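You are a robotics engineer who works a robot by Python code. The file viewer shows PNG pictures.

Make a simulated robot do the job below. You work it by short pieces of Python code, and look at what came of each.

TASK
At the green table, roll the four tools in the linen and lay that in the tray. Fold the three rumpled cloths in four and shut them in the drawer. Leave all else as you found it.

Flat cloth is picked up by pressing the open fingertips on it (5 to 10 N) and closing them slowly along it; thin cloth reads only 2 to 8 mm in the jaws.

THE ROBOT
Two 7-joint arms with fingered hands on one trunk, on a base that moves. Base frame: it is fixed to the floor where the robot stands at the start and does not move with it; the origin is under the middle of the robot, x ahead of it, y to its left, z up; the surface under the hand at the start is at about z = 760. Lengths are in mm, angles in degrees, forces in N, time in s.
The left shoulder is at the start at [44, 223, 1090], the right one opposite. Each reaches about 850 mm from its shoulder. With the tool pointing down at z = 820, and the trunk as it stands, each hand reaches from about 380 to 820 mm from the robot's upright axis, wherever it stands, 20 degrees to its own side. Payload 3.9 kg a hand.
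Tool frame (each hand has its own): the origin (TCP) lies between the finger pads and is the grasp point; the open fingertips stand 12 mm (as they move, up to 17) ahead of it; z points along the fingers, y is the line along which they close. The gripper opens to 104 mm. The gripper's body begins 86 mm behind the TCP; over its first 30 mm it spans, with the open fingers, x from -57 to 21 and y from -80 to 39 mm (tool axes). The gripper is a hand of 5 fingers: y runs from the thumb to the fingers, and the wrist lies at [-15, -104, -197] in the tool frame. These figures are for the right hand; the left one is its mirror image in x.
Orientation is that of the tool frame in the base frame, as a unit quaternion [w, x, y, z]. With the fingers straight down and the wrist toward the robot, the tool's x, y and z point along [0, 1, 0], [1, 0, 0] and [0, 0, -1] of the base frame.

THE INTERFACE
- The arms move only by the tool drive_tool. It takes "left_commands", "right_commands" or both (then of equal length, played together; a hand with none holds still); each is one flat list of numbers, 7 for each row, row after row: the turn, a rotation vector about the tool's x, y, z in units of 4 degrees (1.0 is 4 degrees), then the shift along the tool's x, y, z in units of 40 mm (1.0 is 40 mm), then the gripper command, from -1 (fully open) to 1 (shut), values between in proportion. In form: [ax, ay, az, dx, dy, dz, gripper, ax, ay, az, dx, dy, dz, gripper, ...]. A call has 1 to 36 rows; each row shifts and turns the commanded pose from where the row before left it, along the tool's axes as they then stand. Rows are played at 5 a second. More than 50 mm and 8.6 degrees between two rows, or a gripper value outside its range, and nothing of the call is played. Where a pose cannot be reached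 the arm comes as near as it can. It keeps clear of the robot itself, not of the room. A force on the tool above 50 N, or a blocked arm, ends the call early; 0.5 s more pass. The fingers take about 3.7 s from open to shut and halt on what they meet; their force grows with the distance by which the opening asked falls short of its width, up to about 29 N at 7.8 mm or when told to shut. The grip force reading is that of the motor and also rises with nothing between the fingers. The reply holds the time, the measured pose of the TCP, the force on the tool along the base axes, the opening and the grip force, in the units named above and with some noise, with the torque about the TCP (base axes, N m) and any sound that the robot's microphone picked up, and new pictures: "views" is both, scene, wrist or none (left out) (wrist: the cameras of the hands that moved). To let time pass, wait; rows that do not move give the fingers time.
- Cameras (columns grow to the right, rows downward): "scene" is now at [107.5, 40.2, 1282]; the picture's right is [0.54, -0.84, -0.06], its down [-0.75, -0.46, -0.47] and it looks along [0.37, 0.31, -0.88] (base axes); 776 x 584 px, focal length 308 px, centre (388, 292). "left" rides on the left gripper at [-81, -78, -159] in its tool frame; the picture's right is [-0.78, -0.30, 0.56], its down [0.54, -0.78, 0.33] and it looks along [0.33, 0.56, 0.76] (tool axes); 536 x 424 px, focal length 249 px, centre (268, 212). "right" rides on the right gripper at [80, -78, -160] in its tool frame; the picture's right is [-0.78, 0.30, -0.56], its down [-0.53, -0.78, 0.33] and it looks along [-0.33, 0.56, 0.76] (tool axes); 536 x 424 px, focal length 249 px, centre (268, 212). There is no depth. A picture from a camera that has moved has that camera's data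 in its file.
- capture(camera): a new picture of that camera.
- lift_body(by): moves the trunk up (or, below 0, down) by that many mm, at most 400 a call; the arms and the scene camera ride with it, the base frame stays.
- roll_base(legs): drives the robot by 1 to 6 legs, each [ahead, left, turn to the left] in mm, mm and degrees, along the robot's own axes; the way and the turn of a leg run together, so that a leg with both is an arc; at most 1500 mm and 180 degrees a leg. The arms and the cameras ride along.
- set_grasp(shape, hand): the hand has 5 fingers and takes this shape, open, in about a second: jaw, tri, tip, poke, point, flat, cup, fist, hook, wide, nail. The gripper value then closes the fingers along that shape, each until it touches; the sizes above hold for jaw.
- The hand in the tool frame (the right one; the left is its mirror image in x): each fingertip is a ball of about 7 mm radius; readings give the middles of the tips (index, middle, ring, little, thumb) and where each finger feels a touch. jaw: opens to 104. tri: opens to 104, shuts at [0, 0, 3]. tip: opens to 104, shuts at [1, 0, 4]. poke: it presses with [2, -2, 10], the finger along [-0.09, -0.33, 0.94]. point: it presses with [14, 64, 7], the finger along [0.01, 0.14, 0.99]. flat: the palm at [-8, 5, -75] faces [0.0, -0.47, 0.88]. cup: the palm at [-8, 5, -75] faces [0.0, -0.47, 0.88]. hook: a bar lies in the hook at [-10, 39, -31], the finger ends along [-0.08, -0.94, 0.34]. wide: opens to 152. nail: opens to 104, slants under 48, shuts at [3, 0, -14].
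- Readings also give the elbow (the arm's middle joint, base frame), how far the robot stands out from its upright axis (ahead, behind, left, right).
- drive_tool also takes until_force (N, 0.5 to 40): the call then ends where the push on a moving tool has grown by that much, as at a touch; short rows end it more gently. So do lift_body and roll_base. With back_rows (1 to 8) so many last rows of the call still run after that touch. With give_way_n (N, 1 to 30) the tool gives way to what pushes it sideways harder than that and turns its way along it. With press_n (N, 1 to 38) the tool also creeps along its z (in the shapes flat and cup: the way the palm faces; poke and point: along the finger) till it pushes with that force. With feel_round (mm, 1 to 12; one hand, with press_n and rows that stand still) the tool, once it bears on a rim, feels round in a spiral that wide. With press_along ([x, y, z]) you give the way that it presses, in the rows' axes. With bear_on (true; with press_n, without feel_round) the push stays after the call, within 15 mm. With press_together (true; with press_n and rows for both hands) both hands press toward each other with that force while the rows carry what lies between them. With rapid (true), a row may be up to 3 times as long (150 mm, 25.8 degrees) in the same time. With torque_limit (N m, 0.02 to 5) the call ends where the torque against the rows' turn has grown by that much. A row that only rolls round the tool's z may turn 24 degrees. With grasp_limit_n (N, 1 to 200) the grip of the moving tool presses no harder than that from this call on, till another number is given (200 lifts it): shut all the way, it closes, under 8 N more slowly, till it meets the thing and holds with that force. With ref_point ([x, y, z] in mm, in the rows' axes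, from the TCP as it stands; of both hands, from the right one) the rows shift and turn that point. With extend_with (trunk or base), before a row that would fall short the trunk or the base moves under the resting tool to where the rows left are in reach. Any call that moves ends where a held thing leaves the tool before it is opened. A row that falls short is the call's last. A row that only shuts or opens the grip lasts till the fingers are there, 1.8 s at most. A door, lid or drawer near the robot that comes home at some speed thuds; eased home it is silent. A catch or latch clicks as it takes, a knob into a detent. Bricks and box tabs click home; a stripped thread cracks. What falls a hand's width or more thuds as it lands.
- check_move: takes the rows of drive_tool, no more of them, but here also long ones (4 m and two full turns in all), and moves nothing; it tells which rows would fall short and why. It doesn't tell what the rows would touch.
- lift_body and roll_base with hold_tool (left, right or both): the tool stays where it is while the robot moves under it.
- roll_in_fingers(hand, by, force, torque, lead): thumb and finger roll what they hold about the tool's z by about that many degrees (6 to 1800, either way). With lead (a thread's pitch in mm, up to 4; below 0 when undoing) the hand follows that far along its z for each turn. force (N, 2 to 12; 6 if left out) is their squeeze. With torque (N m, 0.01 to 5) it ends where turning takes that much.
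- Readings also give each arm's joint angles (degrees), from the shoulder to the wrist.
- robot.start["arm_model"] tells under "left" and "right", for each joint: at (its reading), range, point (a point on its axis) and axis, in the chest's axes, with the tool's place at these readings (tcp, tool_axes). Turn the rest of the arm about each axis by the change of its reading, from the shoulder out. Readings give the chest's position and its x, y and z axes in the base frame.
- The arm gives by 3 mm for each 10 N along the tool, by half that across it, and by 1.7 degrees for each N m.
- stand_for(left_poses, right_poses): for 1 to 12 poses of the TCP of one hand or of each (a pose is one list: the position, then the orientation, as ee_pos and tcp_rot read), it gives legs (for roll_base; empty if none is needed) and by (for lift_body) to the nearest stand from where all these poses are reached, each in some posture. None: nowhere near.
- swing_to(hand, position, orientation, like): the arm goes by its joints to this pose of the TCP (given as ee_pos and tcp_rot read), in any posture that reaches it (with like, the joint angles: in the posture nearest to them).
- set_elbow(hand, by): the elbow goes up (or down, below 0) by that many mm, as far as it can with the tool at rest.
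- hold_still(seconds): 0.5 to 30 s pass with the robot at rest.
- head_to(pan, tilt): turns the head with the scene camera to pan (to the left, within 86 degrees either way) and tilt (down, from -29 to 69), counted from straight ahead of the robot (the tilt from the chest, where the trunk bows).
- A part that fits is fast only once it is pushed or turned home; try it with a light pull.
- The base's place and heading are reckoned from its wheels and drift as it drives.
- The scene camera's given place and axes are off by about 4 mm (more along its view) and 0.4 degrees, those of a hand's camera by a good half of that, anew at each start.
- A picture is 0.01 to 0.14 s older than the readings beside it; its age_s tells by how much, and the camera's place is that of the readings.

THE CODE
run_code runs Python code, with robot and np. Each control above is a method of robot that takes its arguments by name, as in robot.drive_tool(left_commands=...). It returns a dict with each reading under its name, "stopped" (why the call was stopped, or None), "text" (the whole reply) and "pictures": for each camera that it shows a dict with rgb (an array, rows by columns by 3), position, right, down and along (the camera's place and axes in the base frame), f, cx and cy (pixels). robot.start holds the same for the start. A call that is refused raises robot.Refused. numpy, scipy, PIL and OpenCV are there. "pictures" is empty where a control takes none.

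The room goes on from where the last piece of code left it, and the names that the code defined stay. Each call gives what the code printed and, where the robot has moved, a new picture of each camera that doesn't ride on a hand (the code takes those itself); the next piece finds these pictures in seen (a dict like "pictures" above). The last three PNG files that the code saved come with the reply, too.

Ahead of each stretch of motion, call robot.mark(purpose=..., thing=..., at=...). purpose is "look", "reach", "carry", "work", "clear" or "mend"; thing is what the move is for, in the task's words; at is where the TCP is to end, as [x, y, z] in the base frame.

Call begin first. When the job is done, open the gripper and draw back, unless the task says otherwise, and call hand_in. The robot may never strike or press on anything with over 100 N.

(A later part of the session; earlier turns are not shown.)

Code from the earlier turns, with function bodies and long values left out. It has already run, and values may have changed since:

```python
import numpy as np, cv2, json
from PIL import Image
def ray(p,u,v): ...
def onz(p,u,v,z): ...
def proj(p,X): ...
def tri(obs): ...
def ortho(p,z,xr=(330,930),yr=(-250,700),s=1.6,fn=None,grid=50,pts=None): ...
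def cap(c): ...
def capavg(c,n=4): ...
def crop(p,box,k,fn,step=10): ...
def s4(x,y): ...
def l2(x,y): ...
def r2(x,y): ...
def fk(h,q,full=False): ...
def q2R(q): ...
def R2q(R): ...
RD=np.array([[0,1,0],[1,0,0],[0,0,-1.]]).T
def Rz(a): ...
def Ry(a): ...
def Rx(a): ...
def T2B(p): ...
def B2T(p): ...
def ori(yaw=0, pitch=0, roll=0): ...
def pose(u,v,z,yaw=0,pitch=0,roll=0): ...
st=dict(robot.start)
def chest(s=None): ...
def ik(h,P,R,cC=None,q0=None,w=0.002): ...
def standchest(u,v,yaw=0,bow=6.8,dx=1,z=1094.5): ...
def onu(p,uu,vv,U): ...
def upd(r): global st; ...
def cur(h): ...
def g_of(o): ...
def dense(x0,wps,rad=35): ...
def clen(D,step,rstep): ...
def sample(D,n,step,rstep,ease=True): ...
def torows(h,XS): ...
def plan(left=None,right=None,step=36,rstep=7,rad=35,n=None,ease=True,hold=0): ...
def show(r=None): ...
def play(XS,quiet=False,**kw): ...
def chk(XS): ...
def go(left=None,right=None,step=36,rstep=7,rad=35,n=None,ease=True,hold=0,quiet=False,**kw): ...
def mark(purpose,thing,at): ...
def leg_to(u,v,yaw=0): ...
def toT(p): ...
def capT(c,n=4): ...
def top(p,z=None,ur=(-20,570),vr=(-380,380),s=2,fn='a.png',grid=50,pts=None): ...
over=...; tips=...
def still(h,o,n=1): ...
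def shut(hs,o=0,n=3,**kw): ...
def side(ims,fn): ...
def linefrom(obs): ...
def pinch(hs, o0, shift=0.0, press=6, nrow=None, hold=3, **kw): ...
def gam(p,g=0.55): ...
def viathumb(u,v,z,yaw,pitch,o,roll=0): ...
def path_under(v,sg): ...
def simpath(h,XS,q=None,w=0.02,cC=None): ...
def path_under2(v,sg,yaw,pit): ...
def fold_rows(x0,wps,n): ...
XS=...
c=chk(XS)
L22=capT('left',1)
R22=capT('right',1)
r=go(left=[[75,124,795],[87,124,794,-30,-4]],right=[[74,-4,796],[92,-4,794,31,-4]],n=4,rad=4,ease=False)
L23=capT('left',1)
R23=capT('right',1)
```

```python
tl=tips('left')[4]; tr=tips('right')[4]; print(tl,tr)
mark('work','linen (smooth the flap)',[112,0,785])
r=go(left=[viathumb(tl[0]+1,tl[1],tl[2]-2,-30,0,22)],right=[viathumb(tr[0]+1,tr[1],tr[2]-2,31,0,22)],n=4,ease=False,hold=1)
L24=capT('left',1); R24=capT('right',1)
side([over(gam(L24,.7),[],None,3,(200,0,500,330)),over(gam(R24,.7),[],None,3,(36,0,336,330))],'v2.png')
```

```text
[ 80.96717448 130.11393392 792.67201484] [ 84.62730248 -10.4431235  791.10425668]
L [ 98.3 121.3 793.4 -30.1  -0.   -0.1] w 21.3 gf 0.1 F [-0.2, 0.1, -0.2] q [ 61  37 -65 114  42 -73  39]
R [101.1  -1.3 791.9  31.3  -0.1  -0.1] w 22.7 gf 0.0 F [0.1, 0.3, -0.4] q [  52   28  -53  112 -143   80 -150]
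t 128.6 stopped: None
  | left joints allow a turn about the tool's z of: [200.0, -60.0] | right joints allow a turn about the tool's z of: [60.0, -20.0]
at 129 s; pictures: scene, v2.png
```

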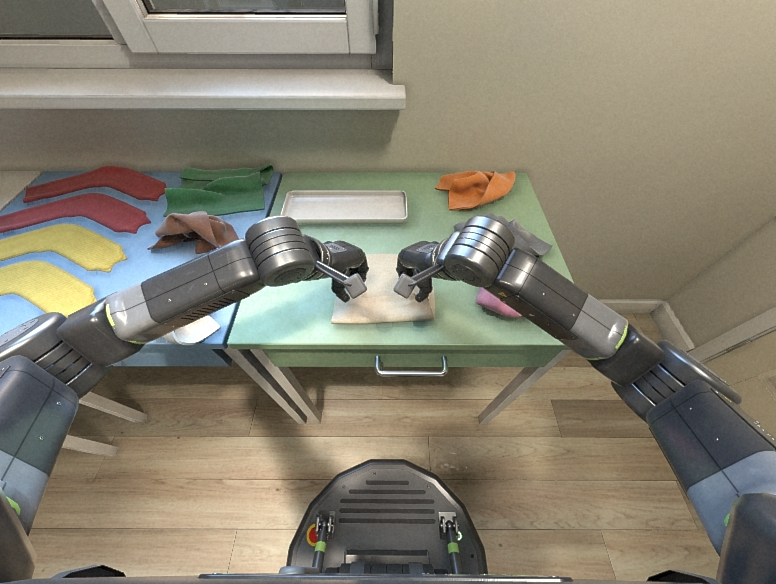

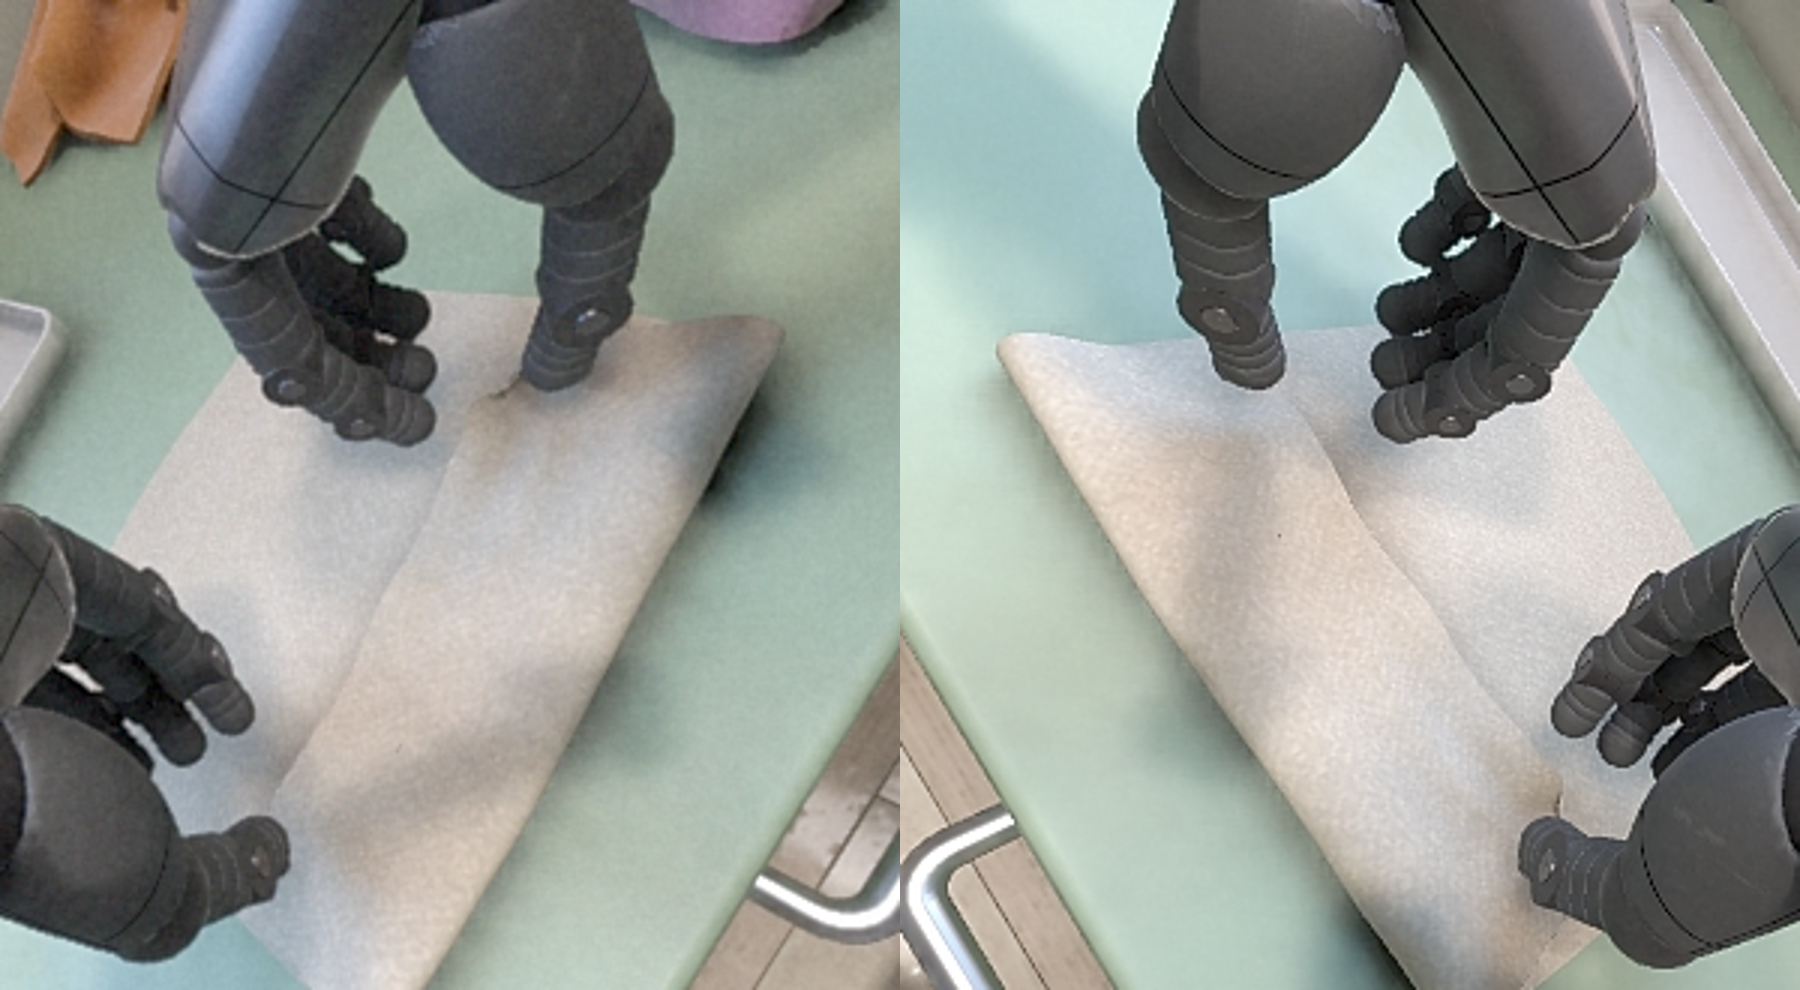

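```python
def enh(I,lo=2,hi=98):
    a=np.asarray(I).astype(float); g=a.mean(2); m=g>90
    l,h=np.percentile(g[m],[lo,hi]); return Image.fromarray(np.clip((a-l)/(h-l)*200+35,0,255).astype(np.uint8))
L24=capT('left',4); R24=capT('right',4); S24=capT('scene',4)
side([enh(top(L24,764,(10,250),(-60,180),4,None,10)),enh(top(R24,764,(10,250),(-60,180),4,None,10))],'v1.png')
top(S24,761,(-20,350),(-150,250),3,'v2.png',10)
```

```text
at 129 s; pictures: v1.png, v2.png
```

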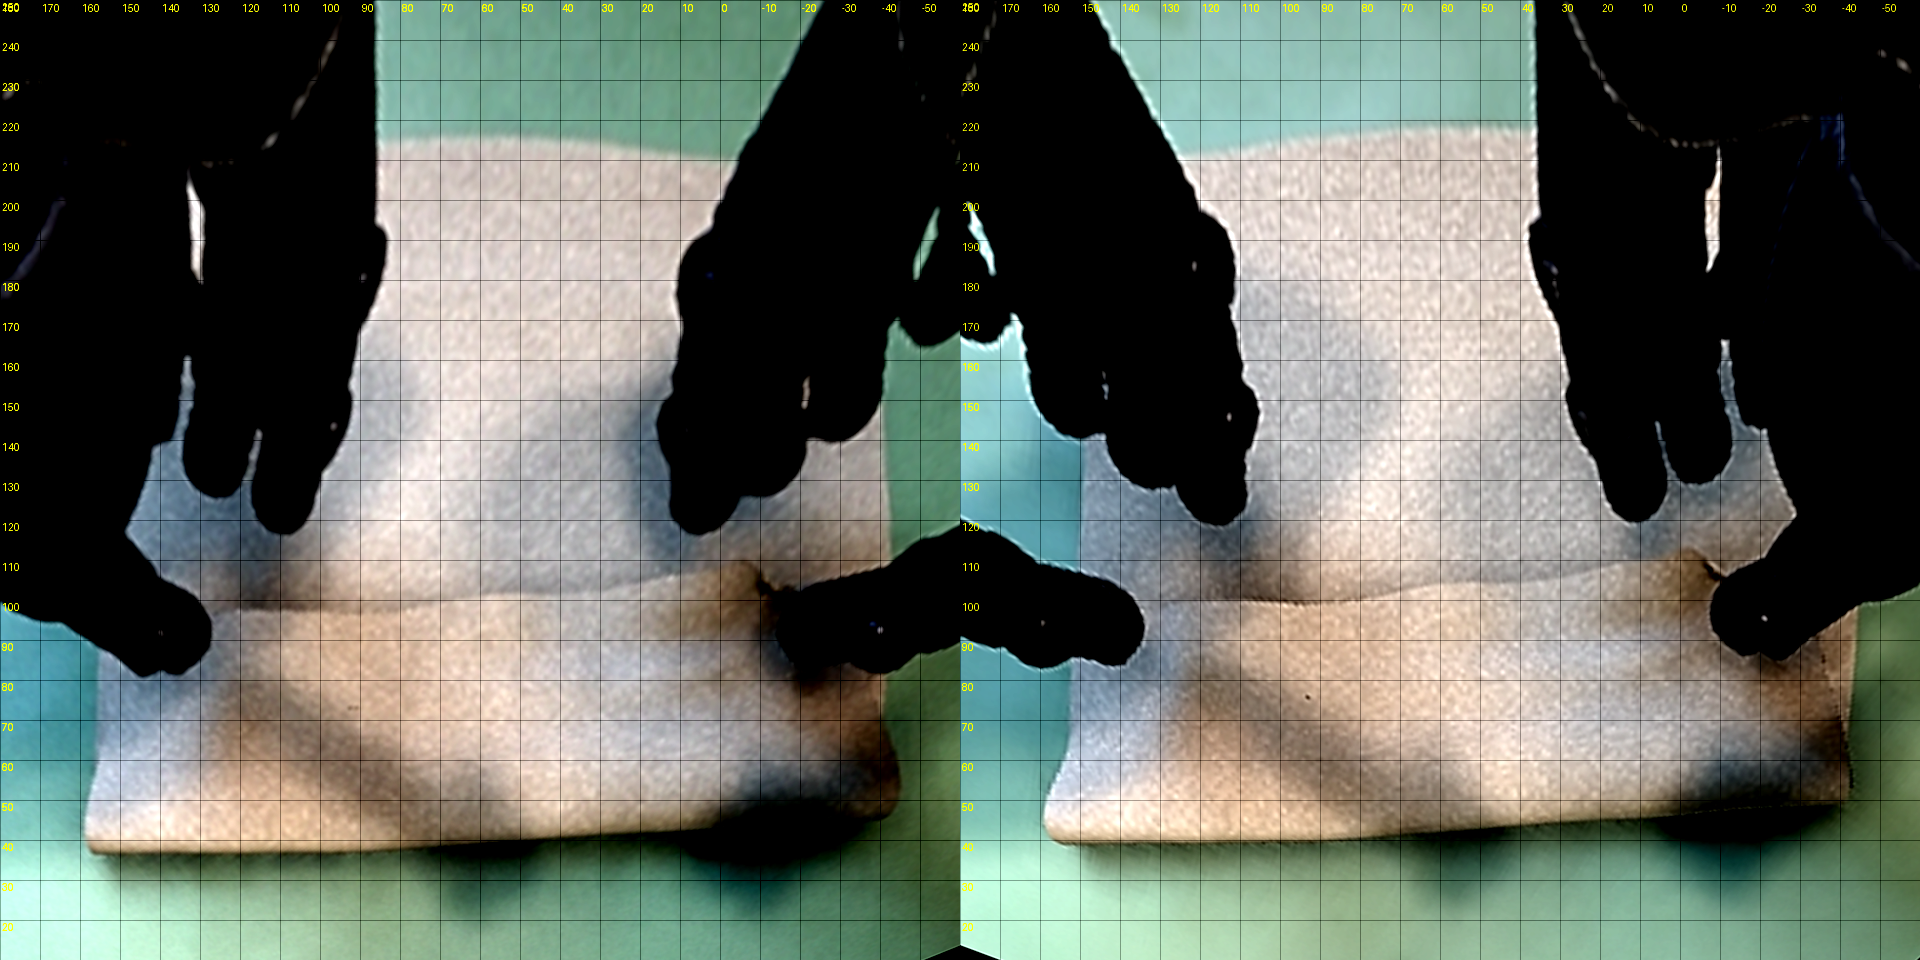

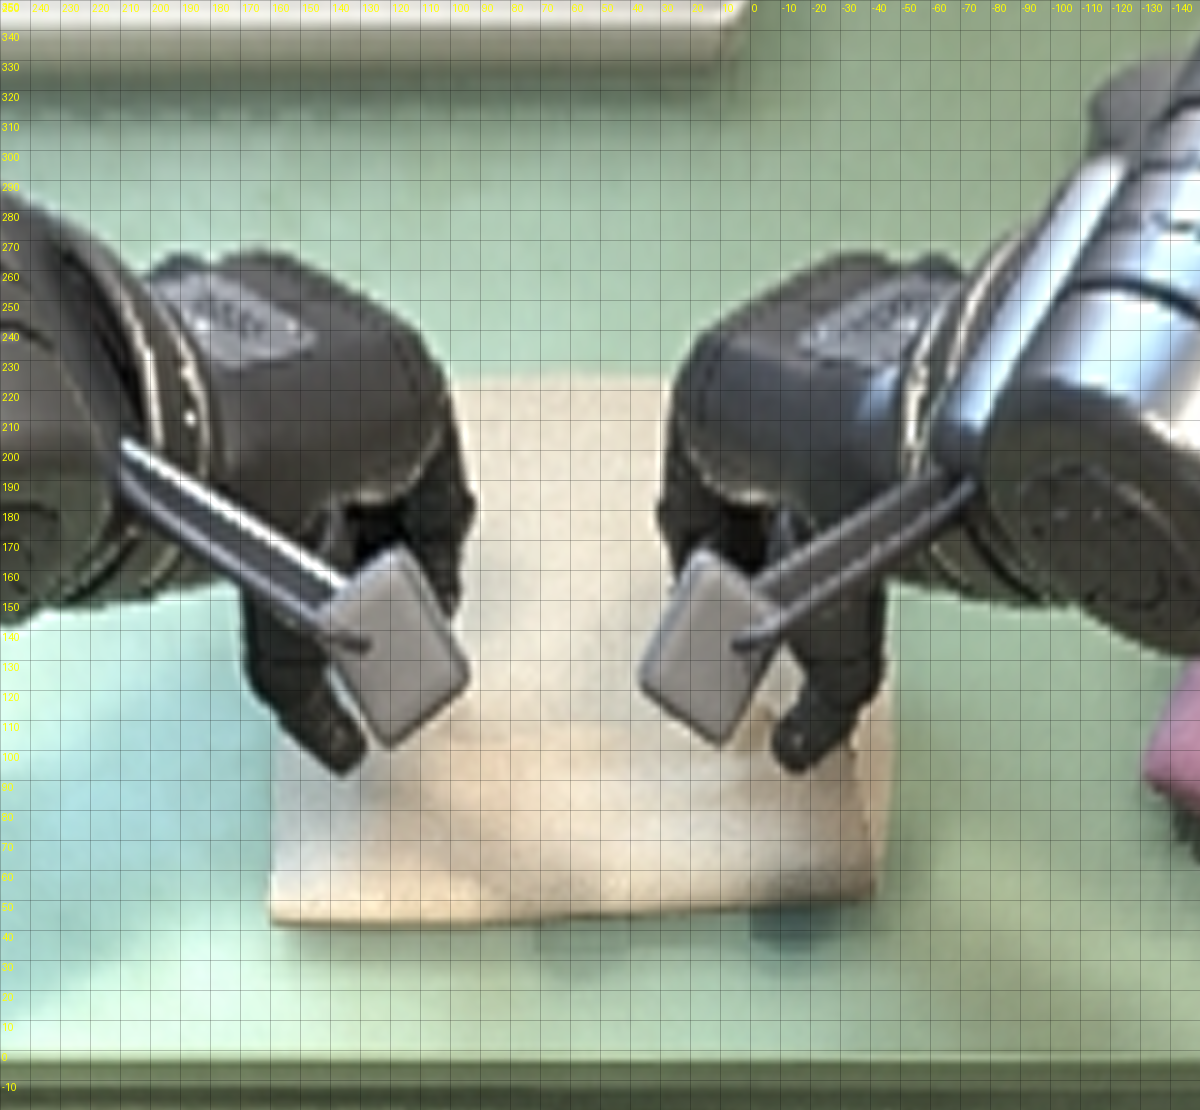

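```python
def viafing(u,v,z,yaw,pitch,roll,o,h):
    R=Rz(yaw)@Ry(-pitch)@Rx(roll)@RD
    P=np.array([u,v,z])-R@np.array([(3 if h=='left' else -3),(o/2+7),3.6]); return [P[0],P[1],P[2],yaw,pitch,roll,o]
pl=viafing(202,118,768.5,-12,-2.5,-8,50,'left'); pr=viafing(201,-10,768.5,12,-2.5,8,50,'right')
def up(x,dz): x=list(x); x[2]+=dz; return x
mark('reach','linen (far edge)',pr)
XS=plan(left=[[115,122,803,-26,0,-2,32],up(pl,25),up(pl,6)],right=[[117,-5,803,26,0,2,32],up(pr,25),up(pr,6)],step=20,rad=15,hold=1)
c=chk(XS)
if 'fall short' not in c['text']:
    r=play(XS); print(tips('left').round(1),tips('right').round(1))
    L25=capT('left',2); R25=capT('right',2); P=np.vstack([tips('left'),tips('right')])
    side([top(L25,761,(30,250),(-60,180),4,None,10,pts=P),top(R25,761,(30,250),(-60,180),4,None,10,pts=P)],'v1.png')
```

```text
check: every row is in reach
left fingertips at the last pose, as now bent (base frame): [[626.0, 313.0, 776.0], [634.0, 328.0, 774.0], [642.0, 343.0, 775.0], [650.0, 356.0, 785.0], [596.0, 335.0, 778.0]]
right fingertips at the last pose, as now bent (base frame): [[597.0, 200.0, 776.0], [596.0, 184.0, 774.0], [597.0, 166.0, 775.0], [597.0, 150.0, 785.0], [560.0, 196.0, 778.0]]
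L [169.9 122.1 779.5 -12.   -2.7  -8. ] w 48.3 gf 0.1 F [-0.8, 0.3, -0.1] q [ 61  30 -60  97  41 -72  48]
R [169.3 -14.7 779.7  12.1  -2.8   8. ] w 49.1 gf 0.1 F [-0.1, 0.2, -0.4] q [  53   23  -49   97 -145   79 -139]
t 130.4 stopped: None
  | left joints allow a turn about the tool's z of: [130.0, -140.0] | right joints allow a turn about the tool's z of: [140.0, -30.0]
[[199.2 108.5 774.7]
 [202.2 125.3 773.2]
 [207.4 142.4 772.9]
 [213.8 157.6 783.4]
 [138.6 127.6 778.1]] [[199.6  -1.8 775.7]
 [202.7 -18.2 773.5]
 [207.3 -35.4 773.5]
 [212.5 -51.  783.9]
 [136.4 -21.1 778.3]]
at 130 s; pictures: scene, v1.png
```

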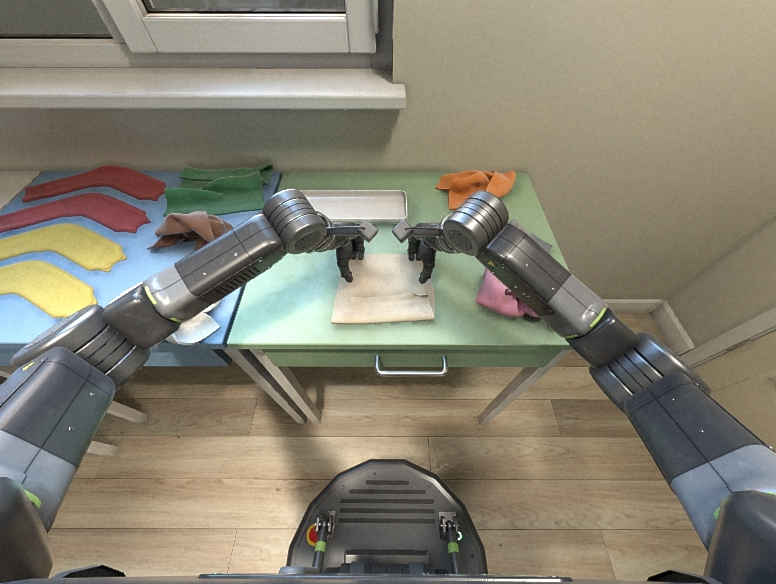

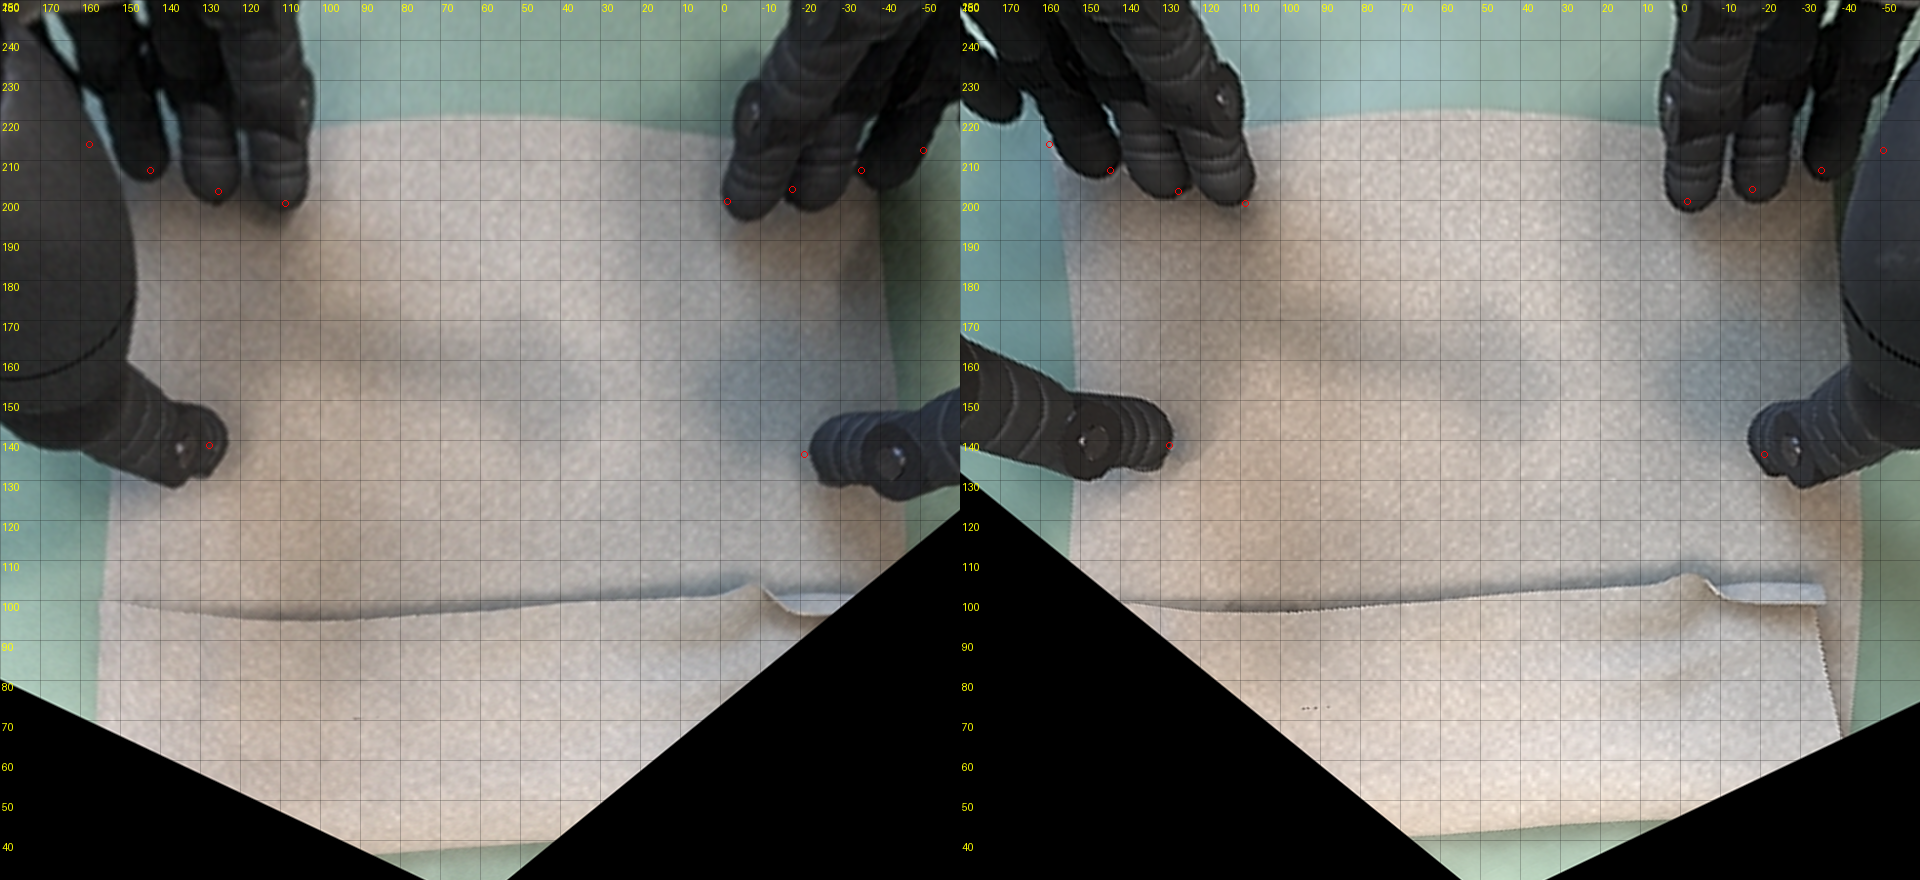

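```python
go(left=[[174,121,774.3,-12,-1.5,-7,50]],right=[[173.5,-13.5,774.5,12,-1.5,7,50]],n=3,ease=False,quiet=True)
r=shut(['left','right'],50,2,press_n=6); print(r.get('left_touch'),r.get('right_touch'))
l=cur('left'); q=cur('right'); d=(50-14)/2
mark('work','linen (pinch up far edge)',[q[0]-d,q[1]+3.5,q[2]])
r=go(left=[[l[0]-d,l[1]-3.5,None,None,None,None,14]],right=[[q[0]-d,q[1]+3.5,None,None,None,None,14]],n=11,ease=False,press_n=6); print(r.get('left_touch'),r.get('right_touch'))
L26=capT('left',1); R26=capT('right',1)
side([over(gam(L26,.7),[],None,3,(200,0,500,330)),over(gam(R26,.7),[],None,3,(36,0,336,330))],'v2.png')
```

```text
L [174.4 120.6 773.6 -12.   -1.1  -6.7] w 48.6 gf 0.0 F [0.1, 0.4, 5.1] q [ 60  29 -61  96  38 -71  48]
R [173.9 -13.  774.   12.2  -0.8   7.1] w 49.7 gf 0.1 F [0.1, -0.1, 5.4] q [  53   23  -50   96 -148   76 -139]
t 132.2 stopped: None
  | left joints allow a turn about the tool's z of: [130.0, -140.0] | right joints allow a turn about the tool's z of: [140.0, -30.0]
[None, [15.0, 30.0, 11.0], None, None, None] [None, [-14.8, 30.1, 10.7], None, None, None]
L [157.3 117.5 772.  -12.   -1.1  -6.7] w 18.9 gf 8.1 F [0.8, -0.6, 5.0] q [ 59  30 -61 100  37 -73  50]
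R [157.   -8.8 772.2  12.1  -0.9   7.1] w 18.9 gf 8.5 F [0.9, 0.2, 3.8] q [  51   24  -50  100 -149   78 -137]
t 135.0 stopped: None
  | left joints allow a turn about the tool's z of: [140.0, -160.0] | right joints allow a turn about the tool's z of: [150.0, -30.0]
[None, [16.0, 14.1, 10.8], None, None, None] [None, [-14.9, 12.2, 10.5], None, None, None]
at 135 s; pictures: scene, v2.png
```

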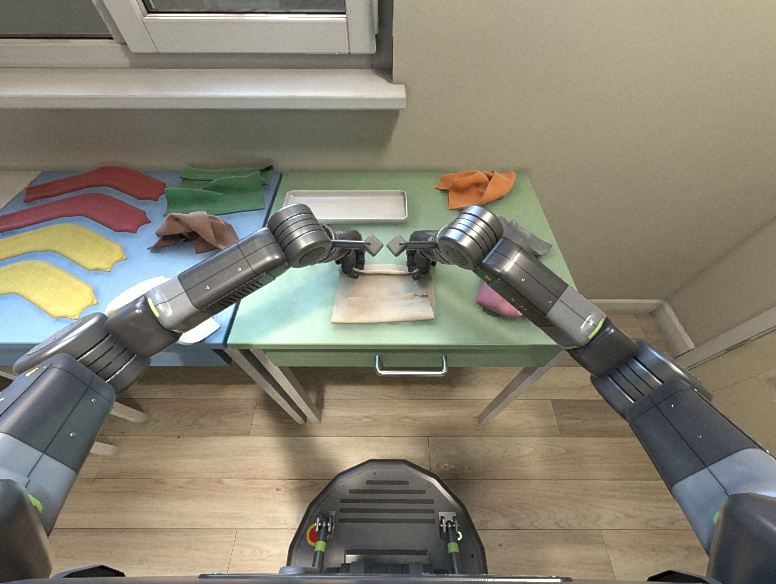

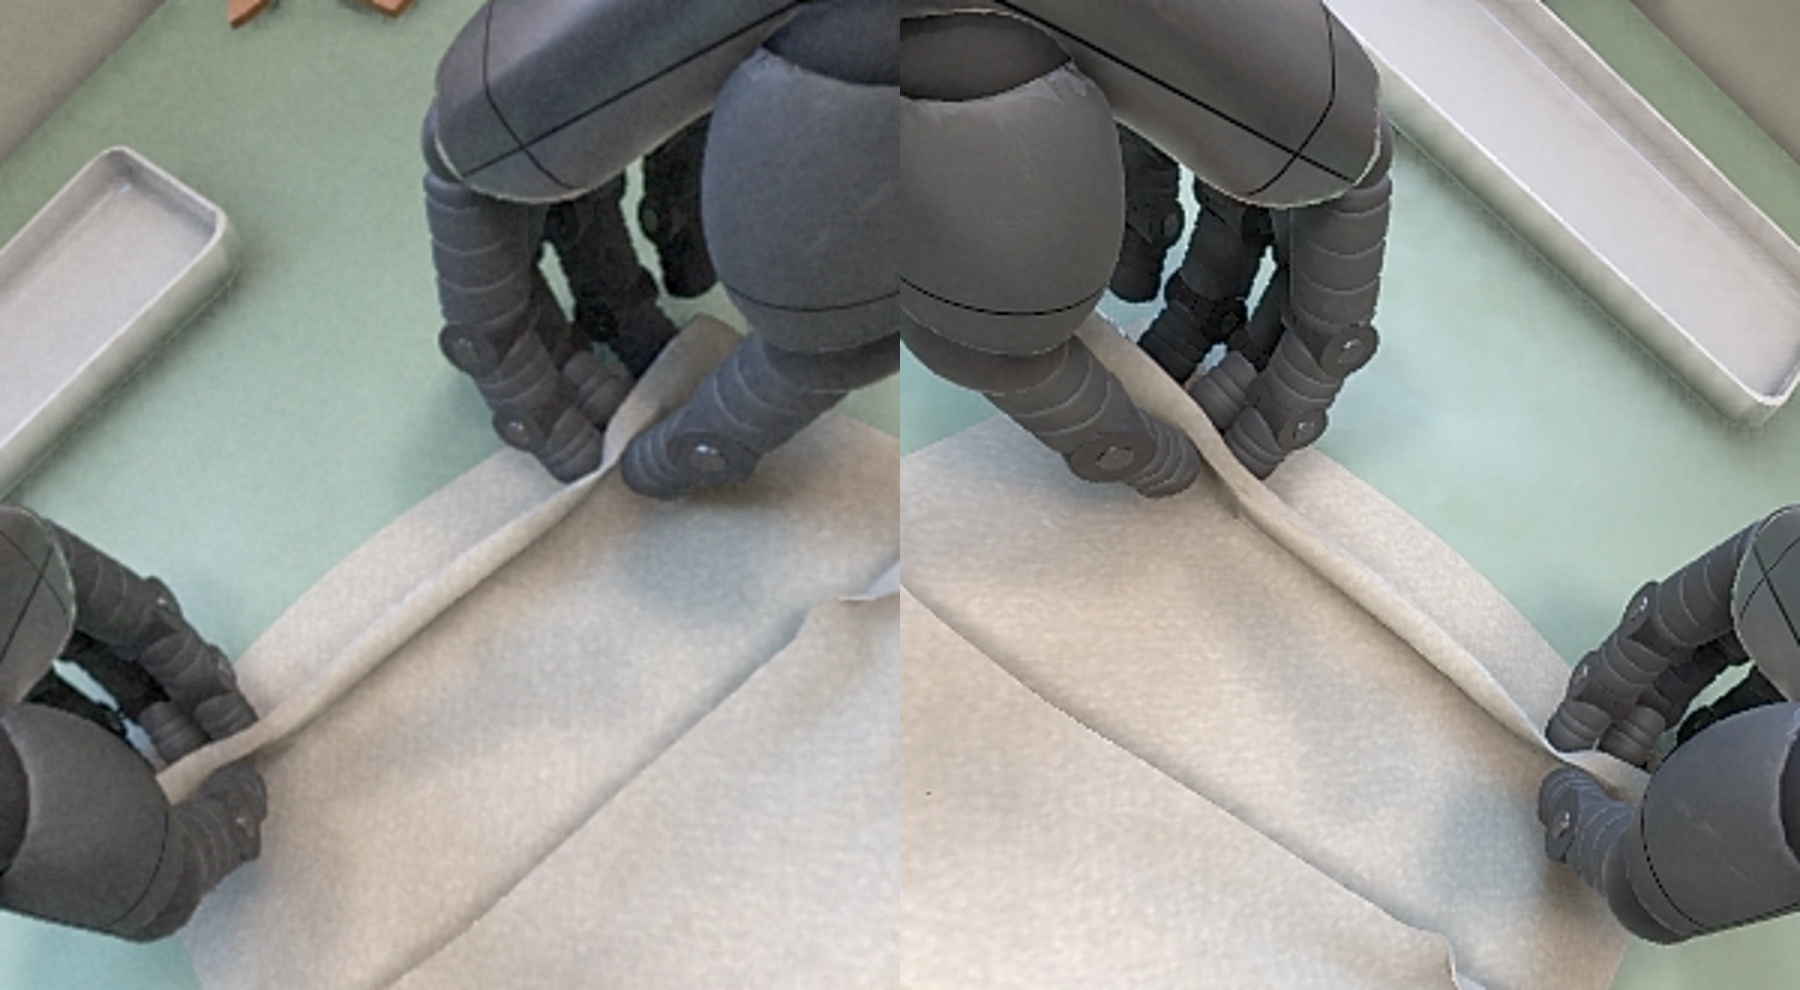

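```python
l=cur('left'); q=cur('right')
r=go(left=[[l[0]-3,l[1],l[2]+1.0,None,None,None,0]],right=[[q[0]-3,q[1],q[2]+0.8,None,None,None,0]],n=4,ease=False,hold=3,grasp_limit_n=10); print(r.get('left_touch'),r.get('right_touch'))
print(st['left_fingertips'],st['right_fingertips'])
L27=capT('left',1); R27=capT('right',1)
side([over(gam(L27,.7),[],None,3,(200,0,500,330)),over(gam(R27,.7),[],None,3,(36,0,336,330))],'v2.png')
```

```text
L [154.3 116.9 771.7 -12.1  -1.2  -6.8] w 9.7 gf 9.3 F [0.6, -0.7, 3.2] q [ 59  30 -61 101  37 -73  50]
R [153.4  -8.5 772.3  12.   -1.2   7.2] w 9.7 gf 10.5 F [0.6, 0.6, 2.0] q [  51   24  -50  101 -149   78 -137]
t 136.8 stopped: None
  | left joints allow a turn about the tool's z of: [150.0, -150.0] | right joints allow a turn about the tool's z of: [160.0, -30.0]
[None, [15.5, 8.7, 9.9], None, None, None] [None, [-15.5, 8.2, 10.1], None, None, None]
[[-6.8, 11.9, 3.3], [10.6, 11.6, 1.7], [28.3, 8.8, -0.4], [42.3, 11.1, -11.7], [-0.9, -2.3, 0.1]] [[5.4, 9.1, 2.5], [-9.7, 11.2, 2.0], [-27.2, 7.5, -0.9], [-43.6, 8.8, -12.4], [0.9, -4.5, 0.8]]
at 137 s; pictures: scene, v2.png
```

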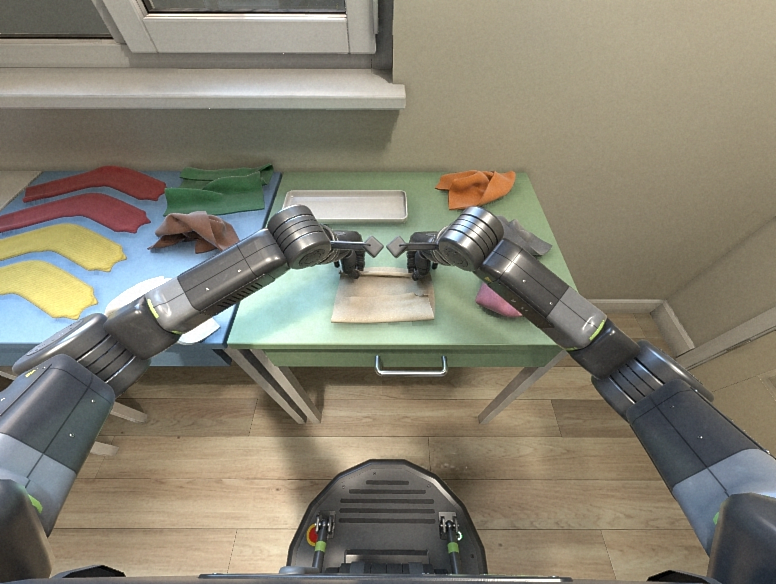

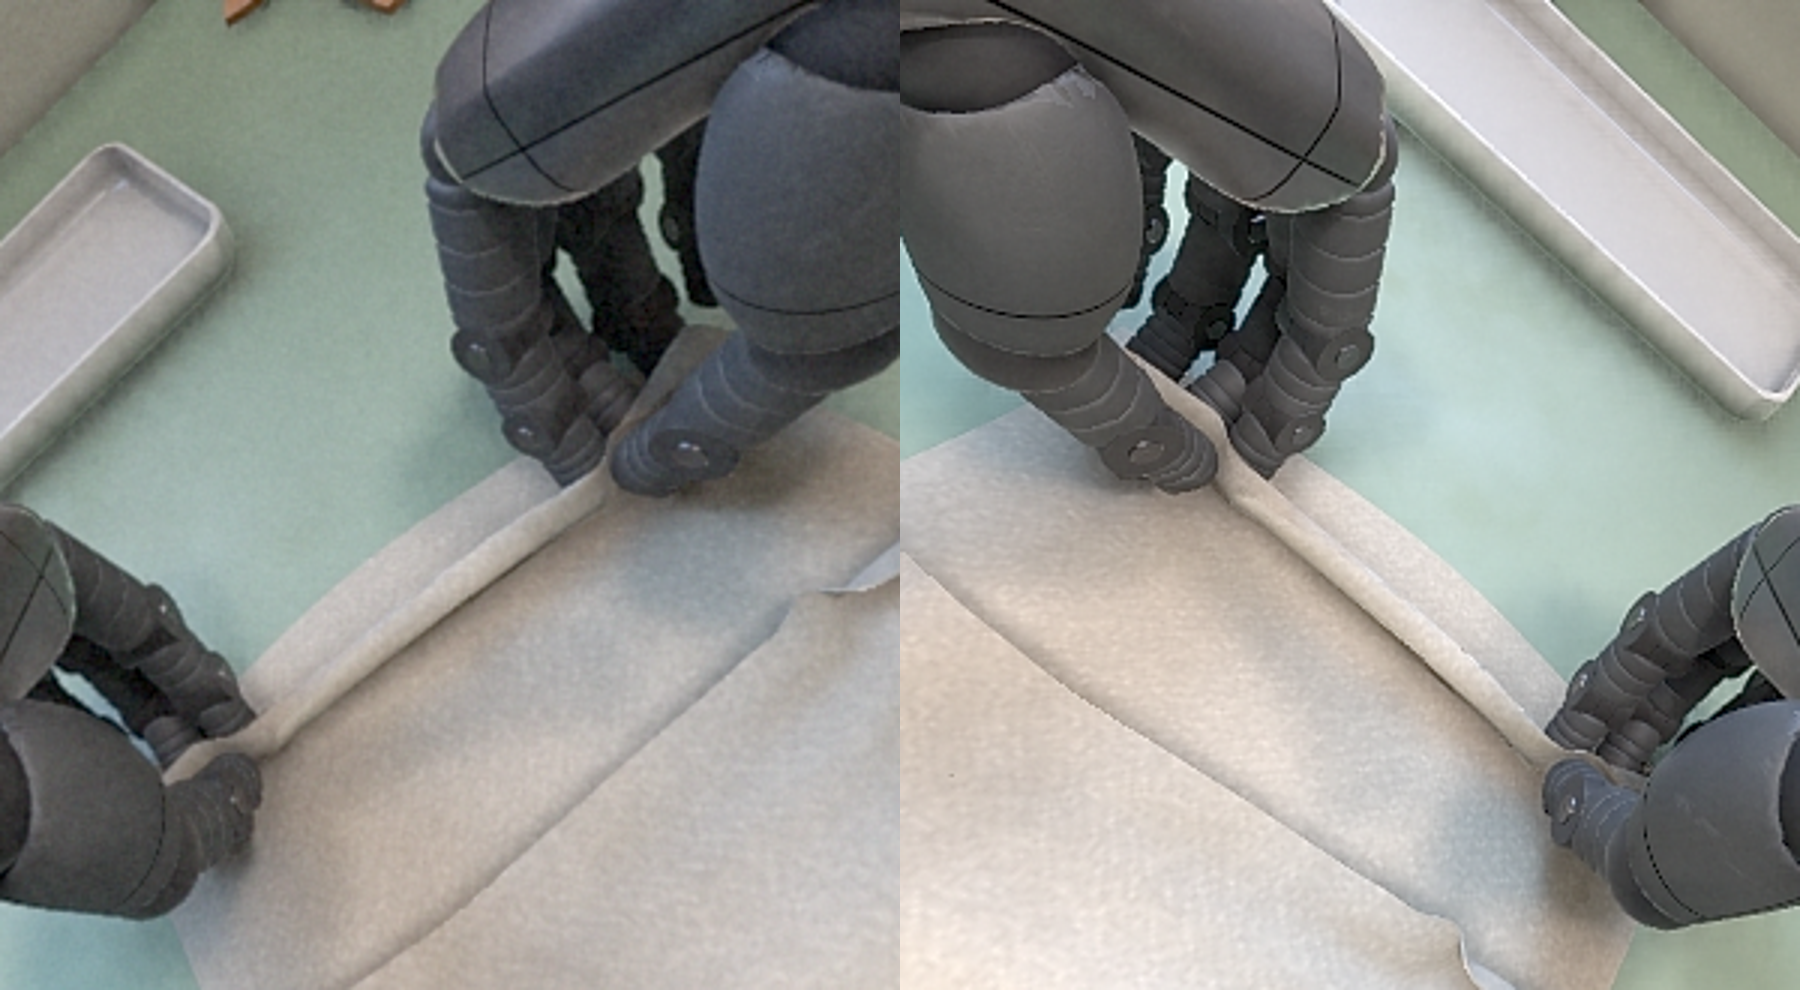

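```python
mark('work','linen (wrap the far flap over the bundle)',[32,-6,797])
XS=plan(left=[[152,117,788,-12,0,-7,0],[128,118,822,-14,5,-6],[88,119,833,-17,10,-5],[55,120,820,-19,15,-4],[34,120,799,-20,20,-4]],
        right=[[151,-8,788,12,0,7,0],[128,-7,822,15,5,6],[90,-6,833,19,10,5],[58,-5,820,23,15,4],[38,-5,799,26,20,4]],step=14,rstep=5,rad=18)
print(len(XS['left'])); c=chk(XS)
if 'fall short' not in c['text']:
    r=play(XS); print(r.get('left_touch'),r.get('right_touch'))
    L28=capT('left',1); R28=capT('right',1)
    side([over(gam(L28,.7),[],None,3,(200,0,500,330)),over(gam(R28,.7),[],None,3,(36,0,336,330))],'v2.png')
    crop(capT('scene',1),(290,230,490,390),6,'v1.png')
```

```text
14
check: right hand would fall short: row 12, 13 (row 12: joint 5 at its end (1 is at the shoulder); short by 4.0 mm and 1.0 degrees; another posture of the arm reaches the last pose; with extend_with the robot looks for a place from which the rows are in reach)
left fingertips at the last pose, as now bent (base frame): [[487.0, 346.0, 799.0], [496.0, 360.0, 798.0], [503.0, 376.0, 798.0], [511.0, 390.0, 809.0], [478.0, 358.0, 796.0]]
right fingertips at the last pose, as now bent (base frame): [[461.0, 243.0, 798.0], [466.0, 228.0, 799.0], [466.0, 211.0, 798.0], [467.0, 194.0, 809.0], [449.0, 236.0, 797.0]]
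at 137 s; pictures: scene
```

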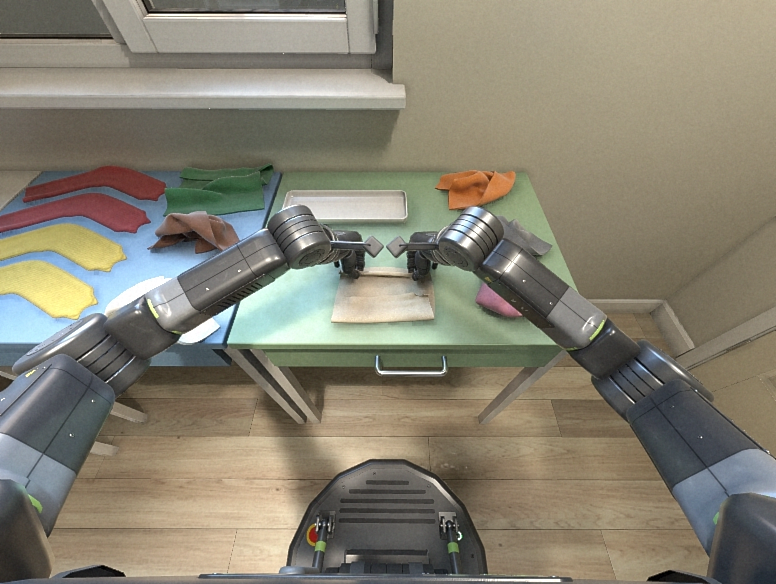

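```python
def ok(XS):
    t=robot.check_move(**{h+'_commands':torows(h,x) for h,x in XS.items()})['text']
    good='fall short' not in t
    if not good: print('CHECK:',[l for l in t.split('\n') if 'fingertips' not in l])
    return good
def handviews(fn='v2.png',g=.7,n=1):
    global Lc,Rc
    Lc=capT('left',n); Rc=capT('right',n)
    side([over(gam(Lc,g),[],None,3,(200,0,500,330)),over(gam(Rc,g),[],None,3,(36,0,336,330))],fn)
XS=plan(left=[[152,117,788,-12,0,-7,0],[128,118,822,-14,5,-6],[88,119,833,-17,10,-5],[55,120,820,-19,15,-4],[34,120,799,-20,18,-4]],
        right=[[151,-8,788,13,0,7,0],[128,-7,822,18,4,6],[90,-6,833,23,8,6],[58,-5,820,28,12,6],[38,-4.5,799,32,16,6]],step=14,rstep=5,rad=18)
if ok(XS):
    r=play(XS); print(r.get('left_touch'),r.get('right_touch'))
    handviews(); crop(capT('scene',1),(290,230,490,390),6,'v1.png')
```

```text
L [ 33.4 119.6 796.8 -19.7  17.8  -4.3] w 5.1 gf 4.5 F [-0.4, -0.2, -0.1] q [ 43  44 -65 135   8 -70  62]
R [ 36.9  -5.  798.2  32.   16.    6.2] w 8.4 gf 10.1 F [0.2, 0.3, -0.5] q [  36   41  -51  130 -154   62 -141]
t 140.8 stopped: None
  | left joints allow a turn about the tool's z of: [300.0, -70.0] | right joints allow a turn about the tool's z of: [10.0, -30.0]
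None None
at 142 s; pictures: scene, v2.png, v1.png
```

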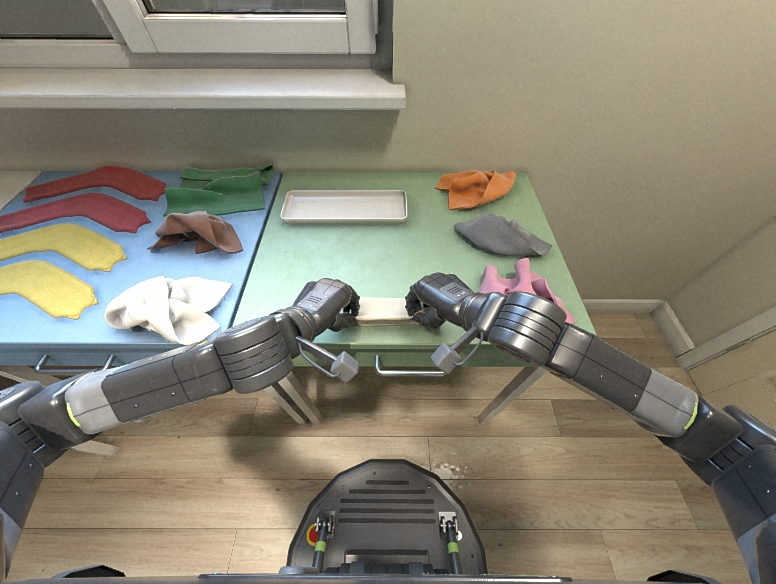

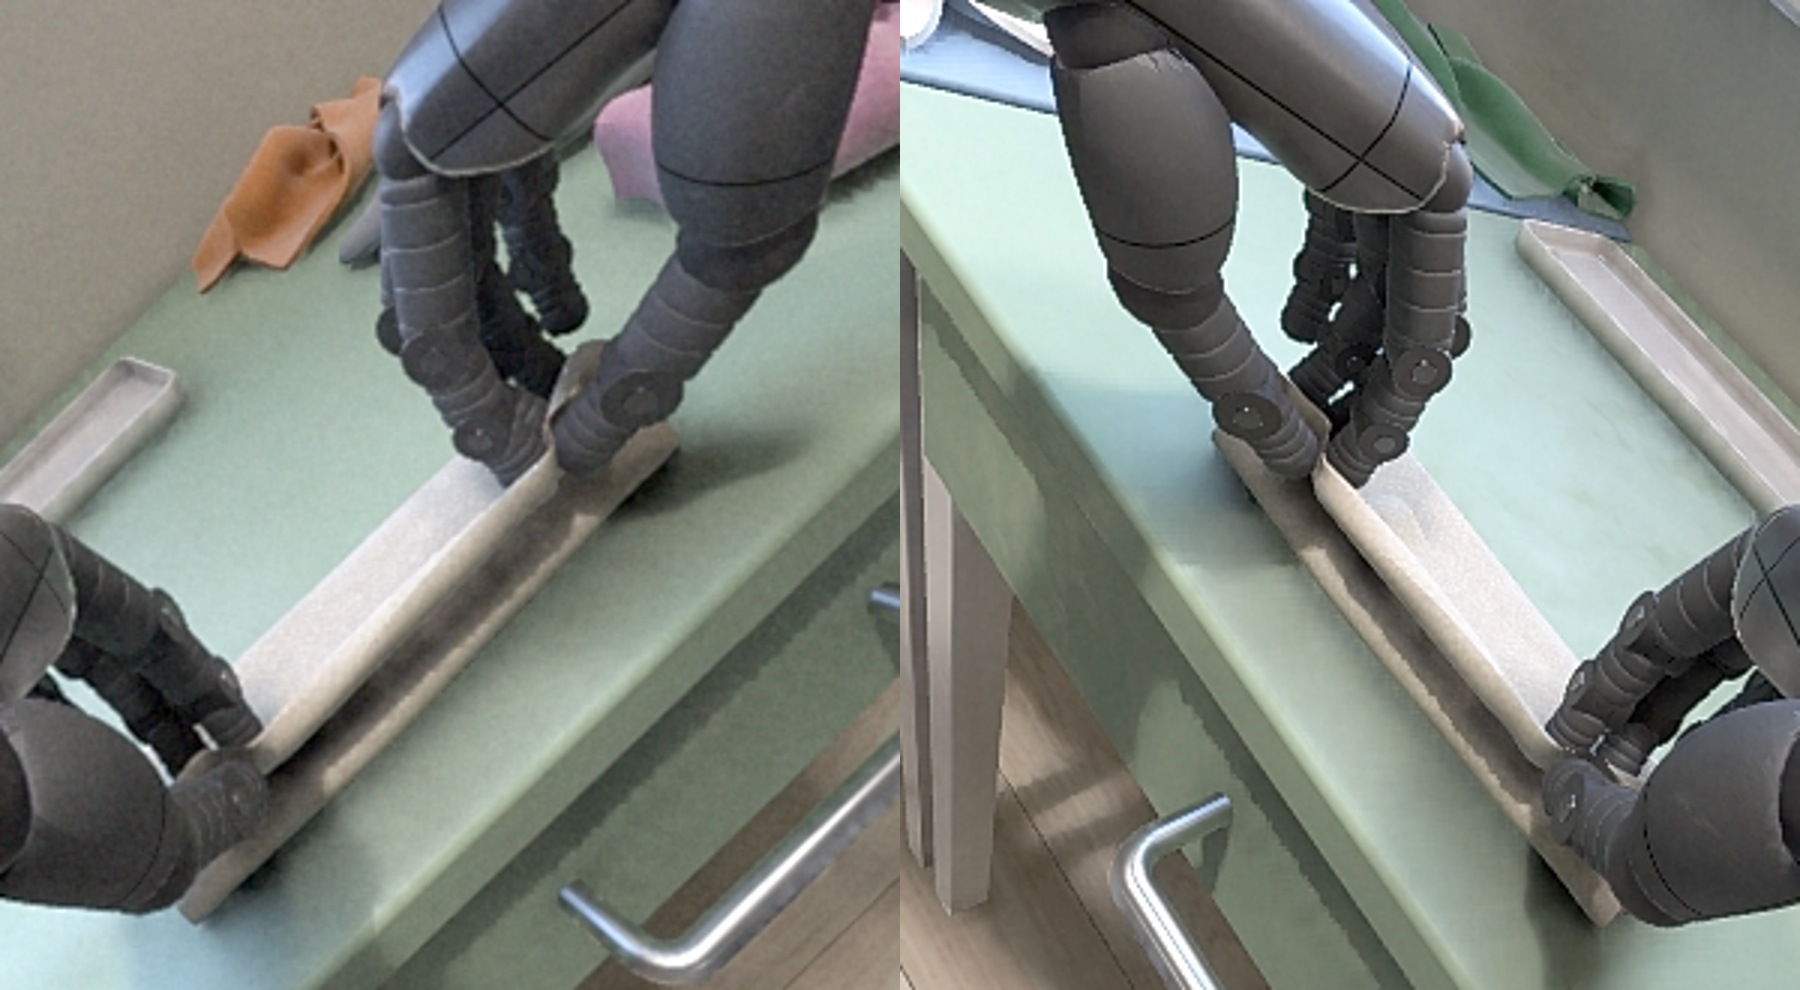

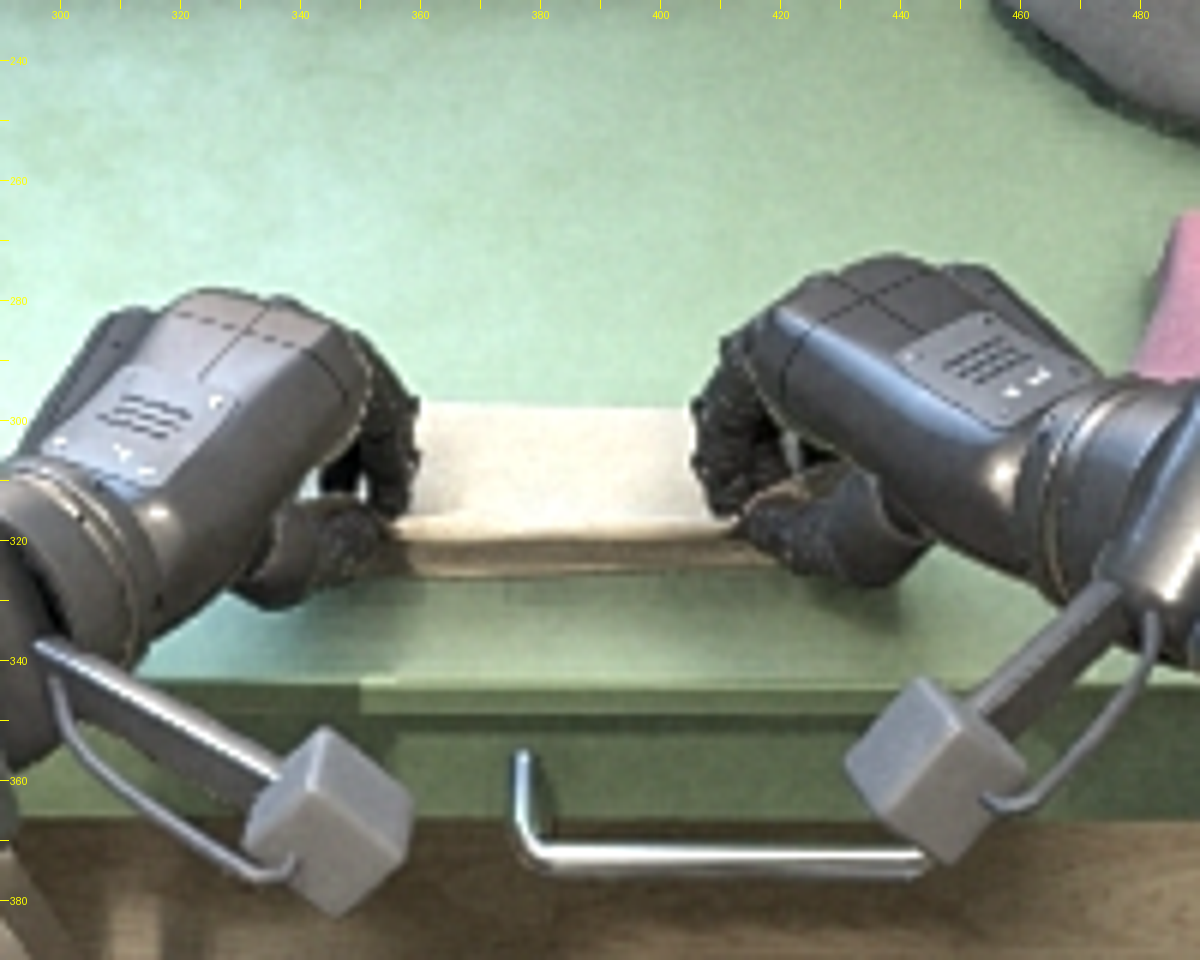

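```python
S29=capT('scene',3); L29=capT('left',3); R29=capT('right',3)
print(S29['position'],L29['position'],R29['position'])
for z in (765,775,785): print(z,onz(S29,383,297.5,z).round(1),onz(S29,383,325.3,z).round(1),onz(S29,383,318,z).round(1))
side([enh(top(L29,778,(-20,130),(-60,180),4,None,10)),enh(top(R29,778,(-20,130),(-60,180),4,None,10))],'v1.png')
```

```text
[-255.88230391   48.39686503 1288.9       ] [-106.87423138   97.42067884  930.6       ] [-98.66665432 -15.34605242 937.        ]
765 [ 99.8  59.1 765. ] [ 34.9  58.4 765. ] [ 51.2  58.6 765. ]
775 [ 93.   58.9 775. ] [ 29.3  58.2 775. ] [ 45.3  58.4 775. ]
785 [ 86.2  58.7 785. ] [ 23.8  58.  785. ] [ 39.5  58.2 785. ]
at 142 s; pictures: v1.png
```

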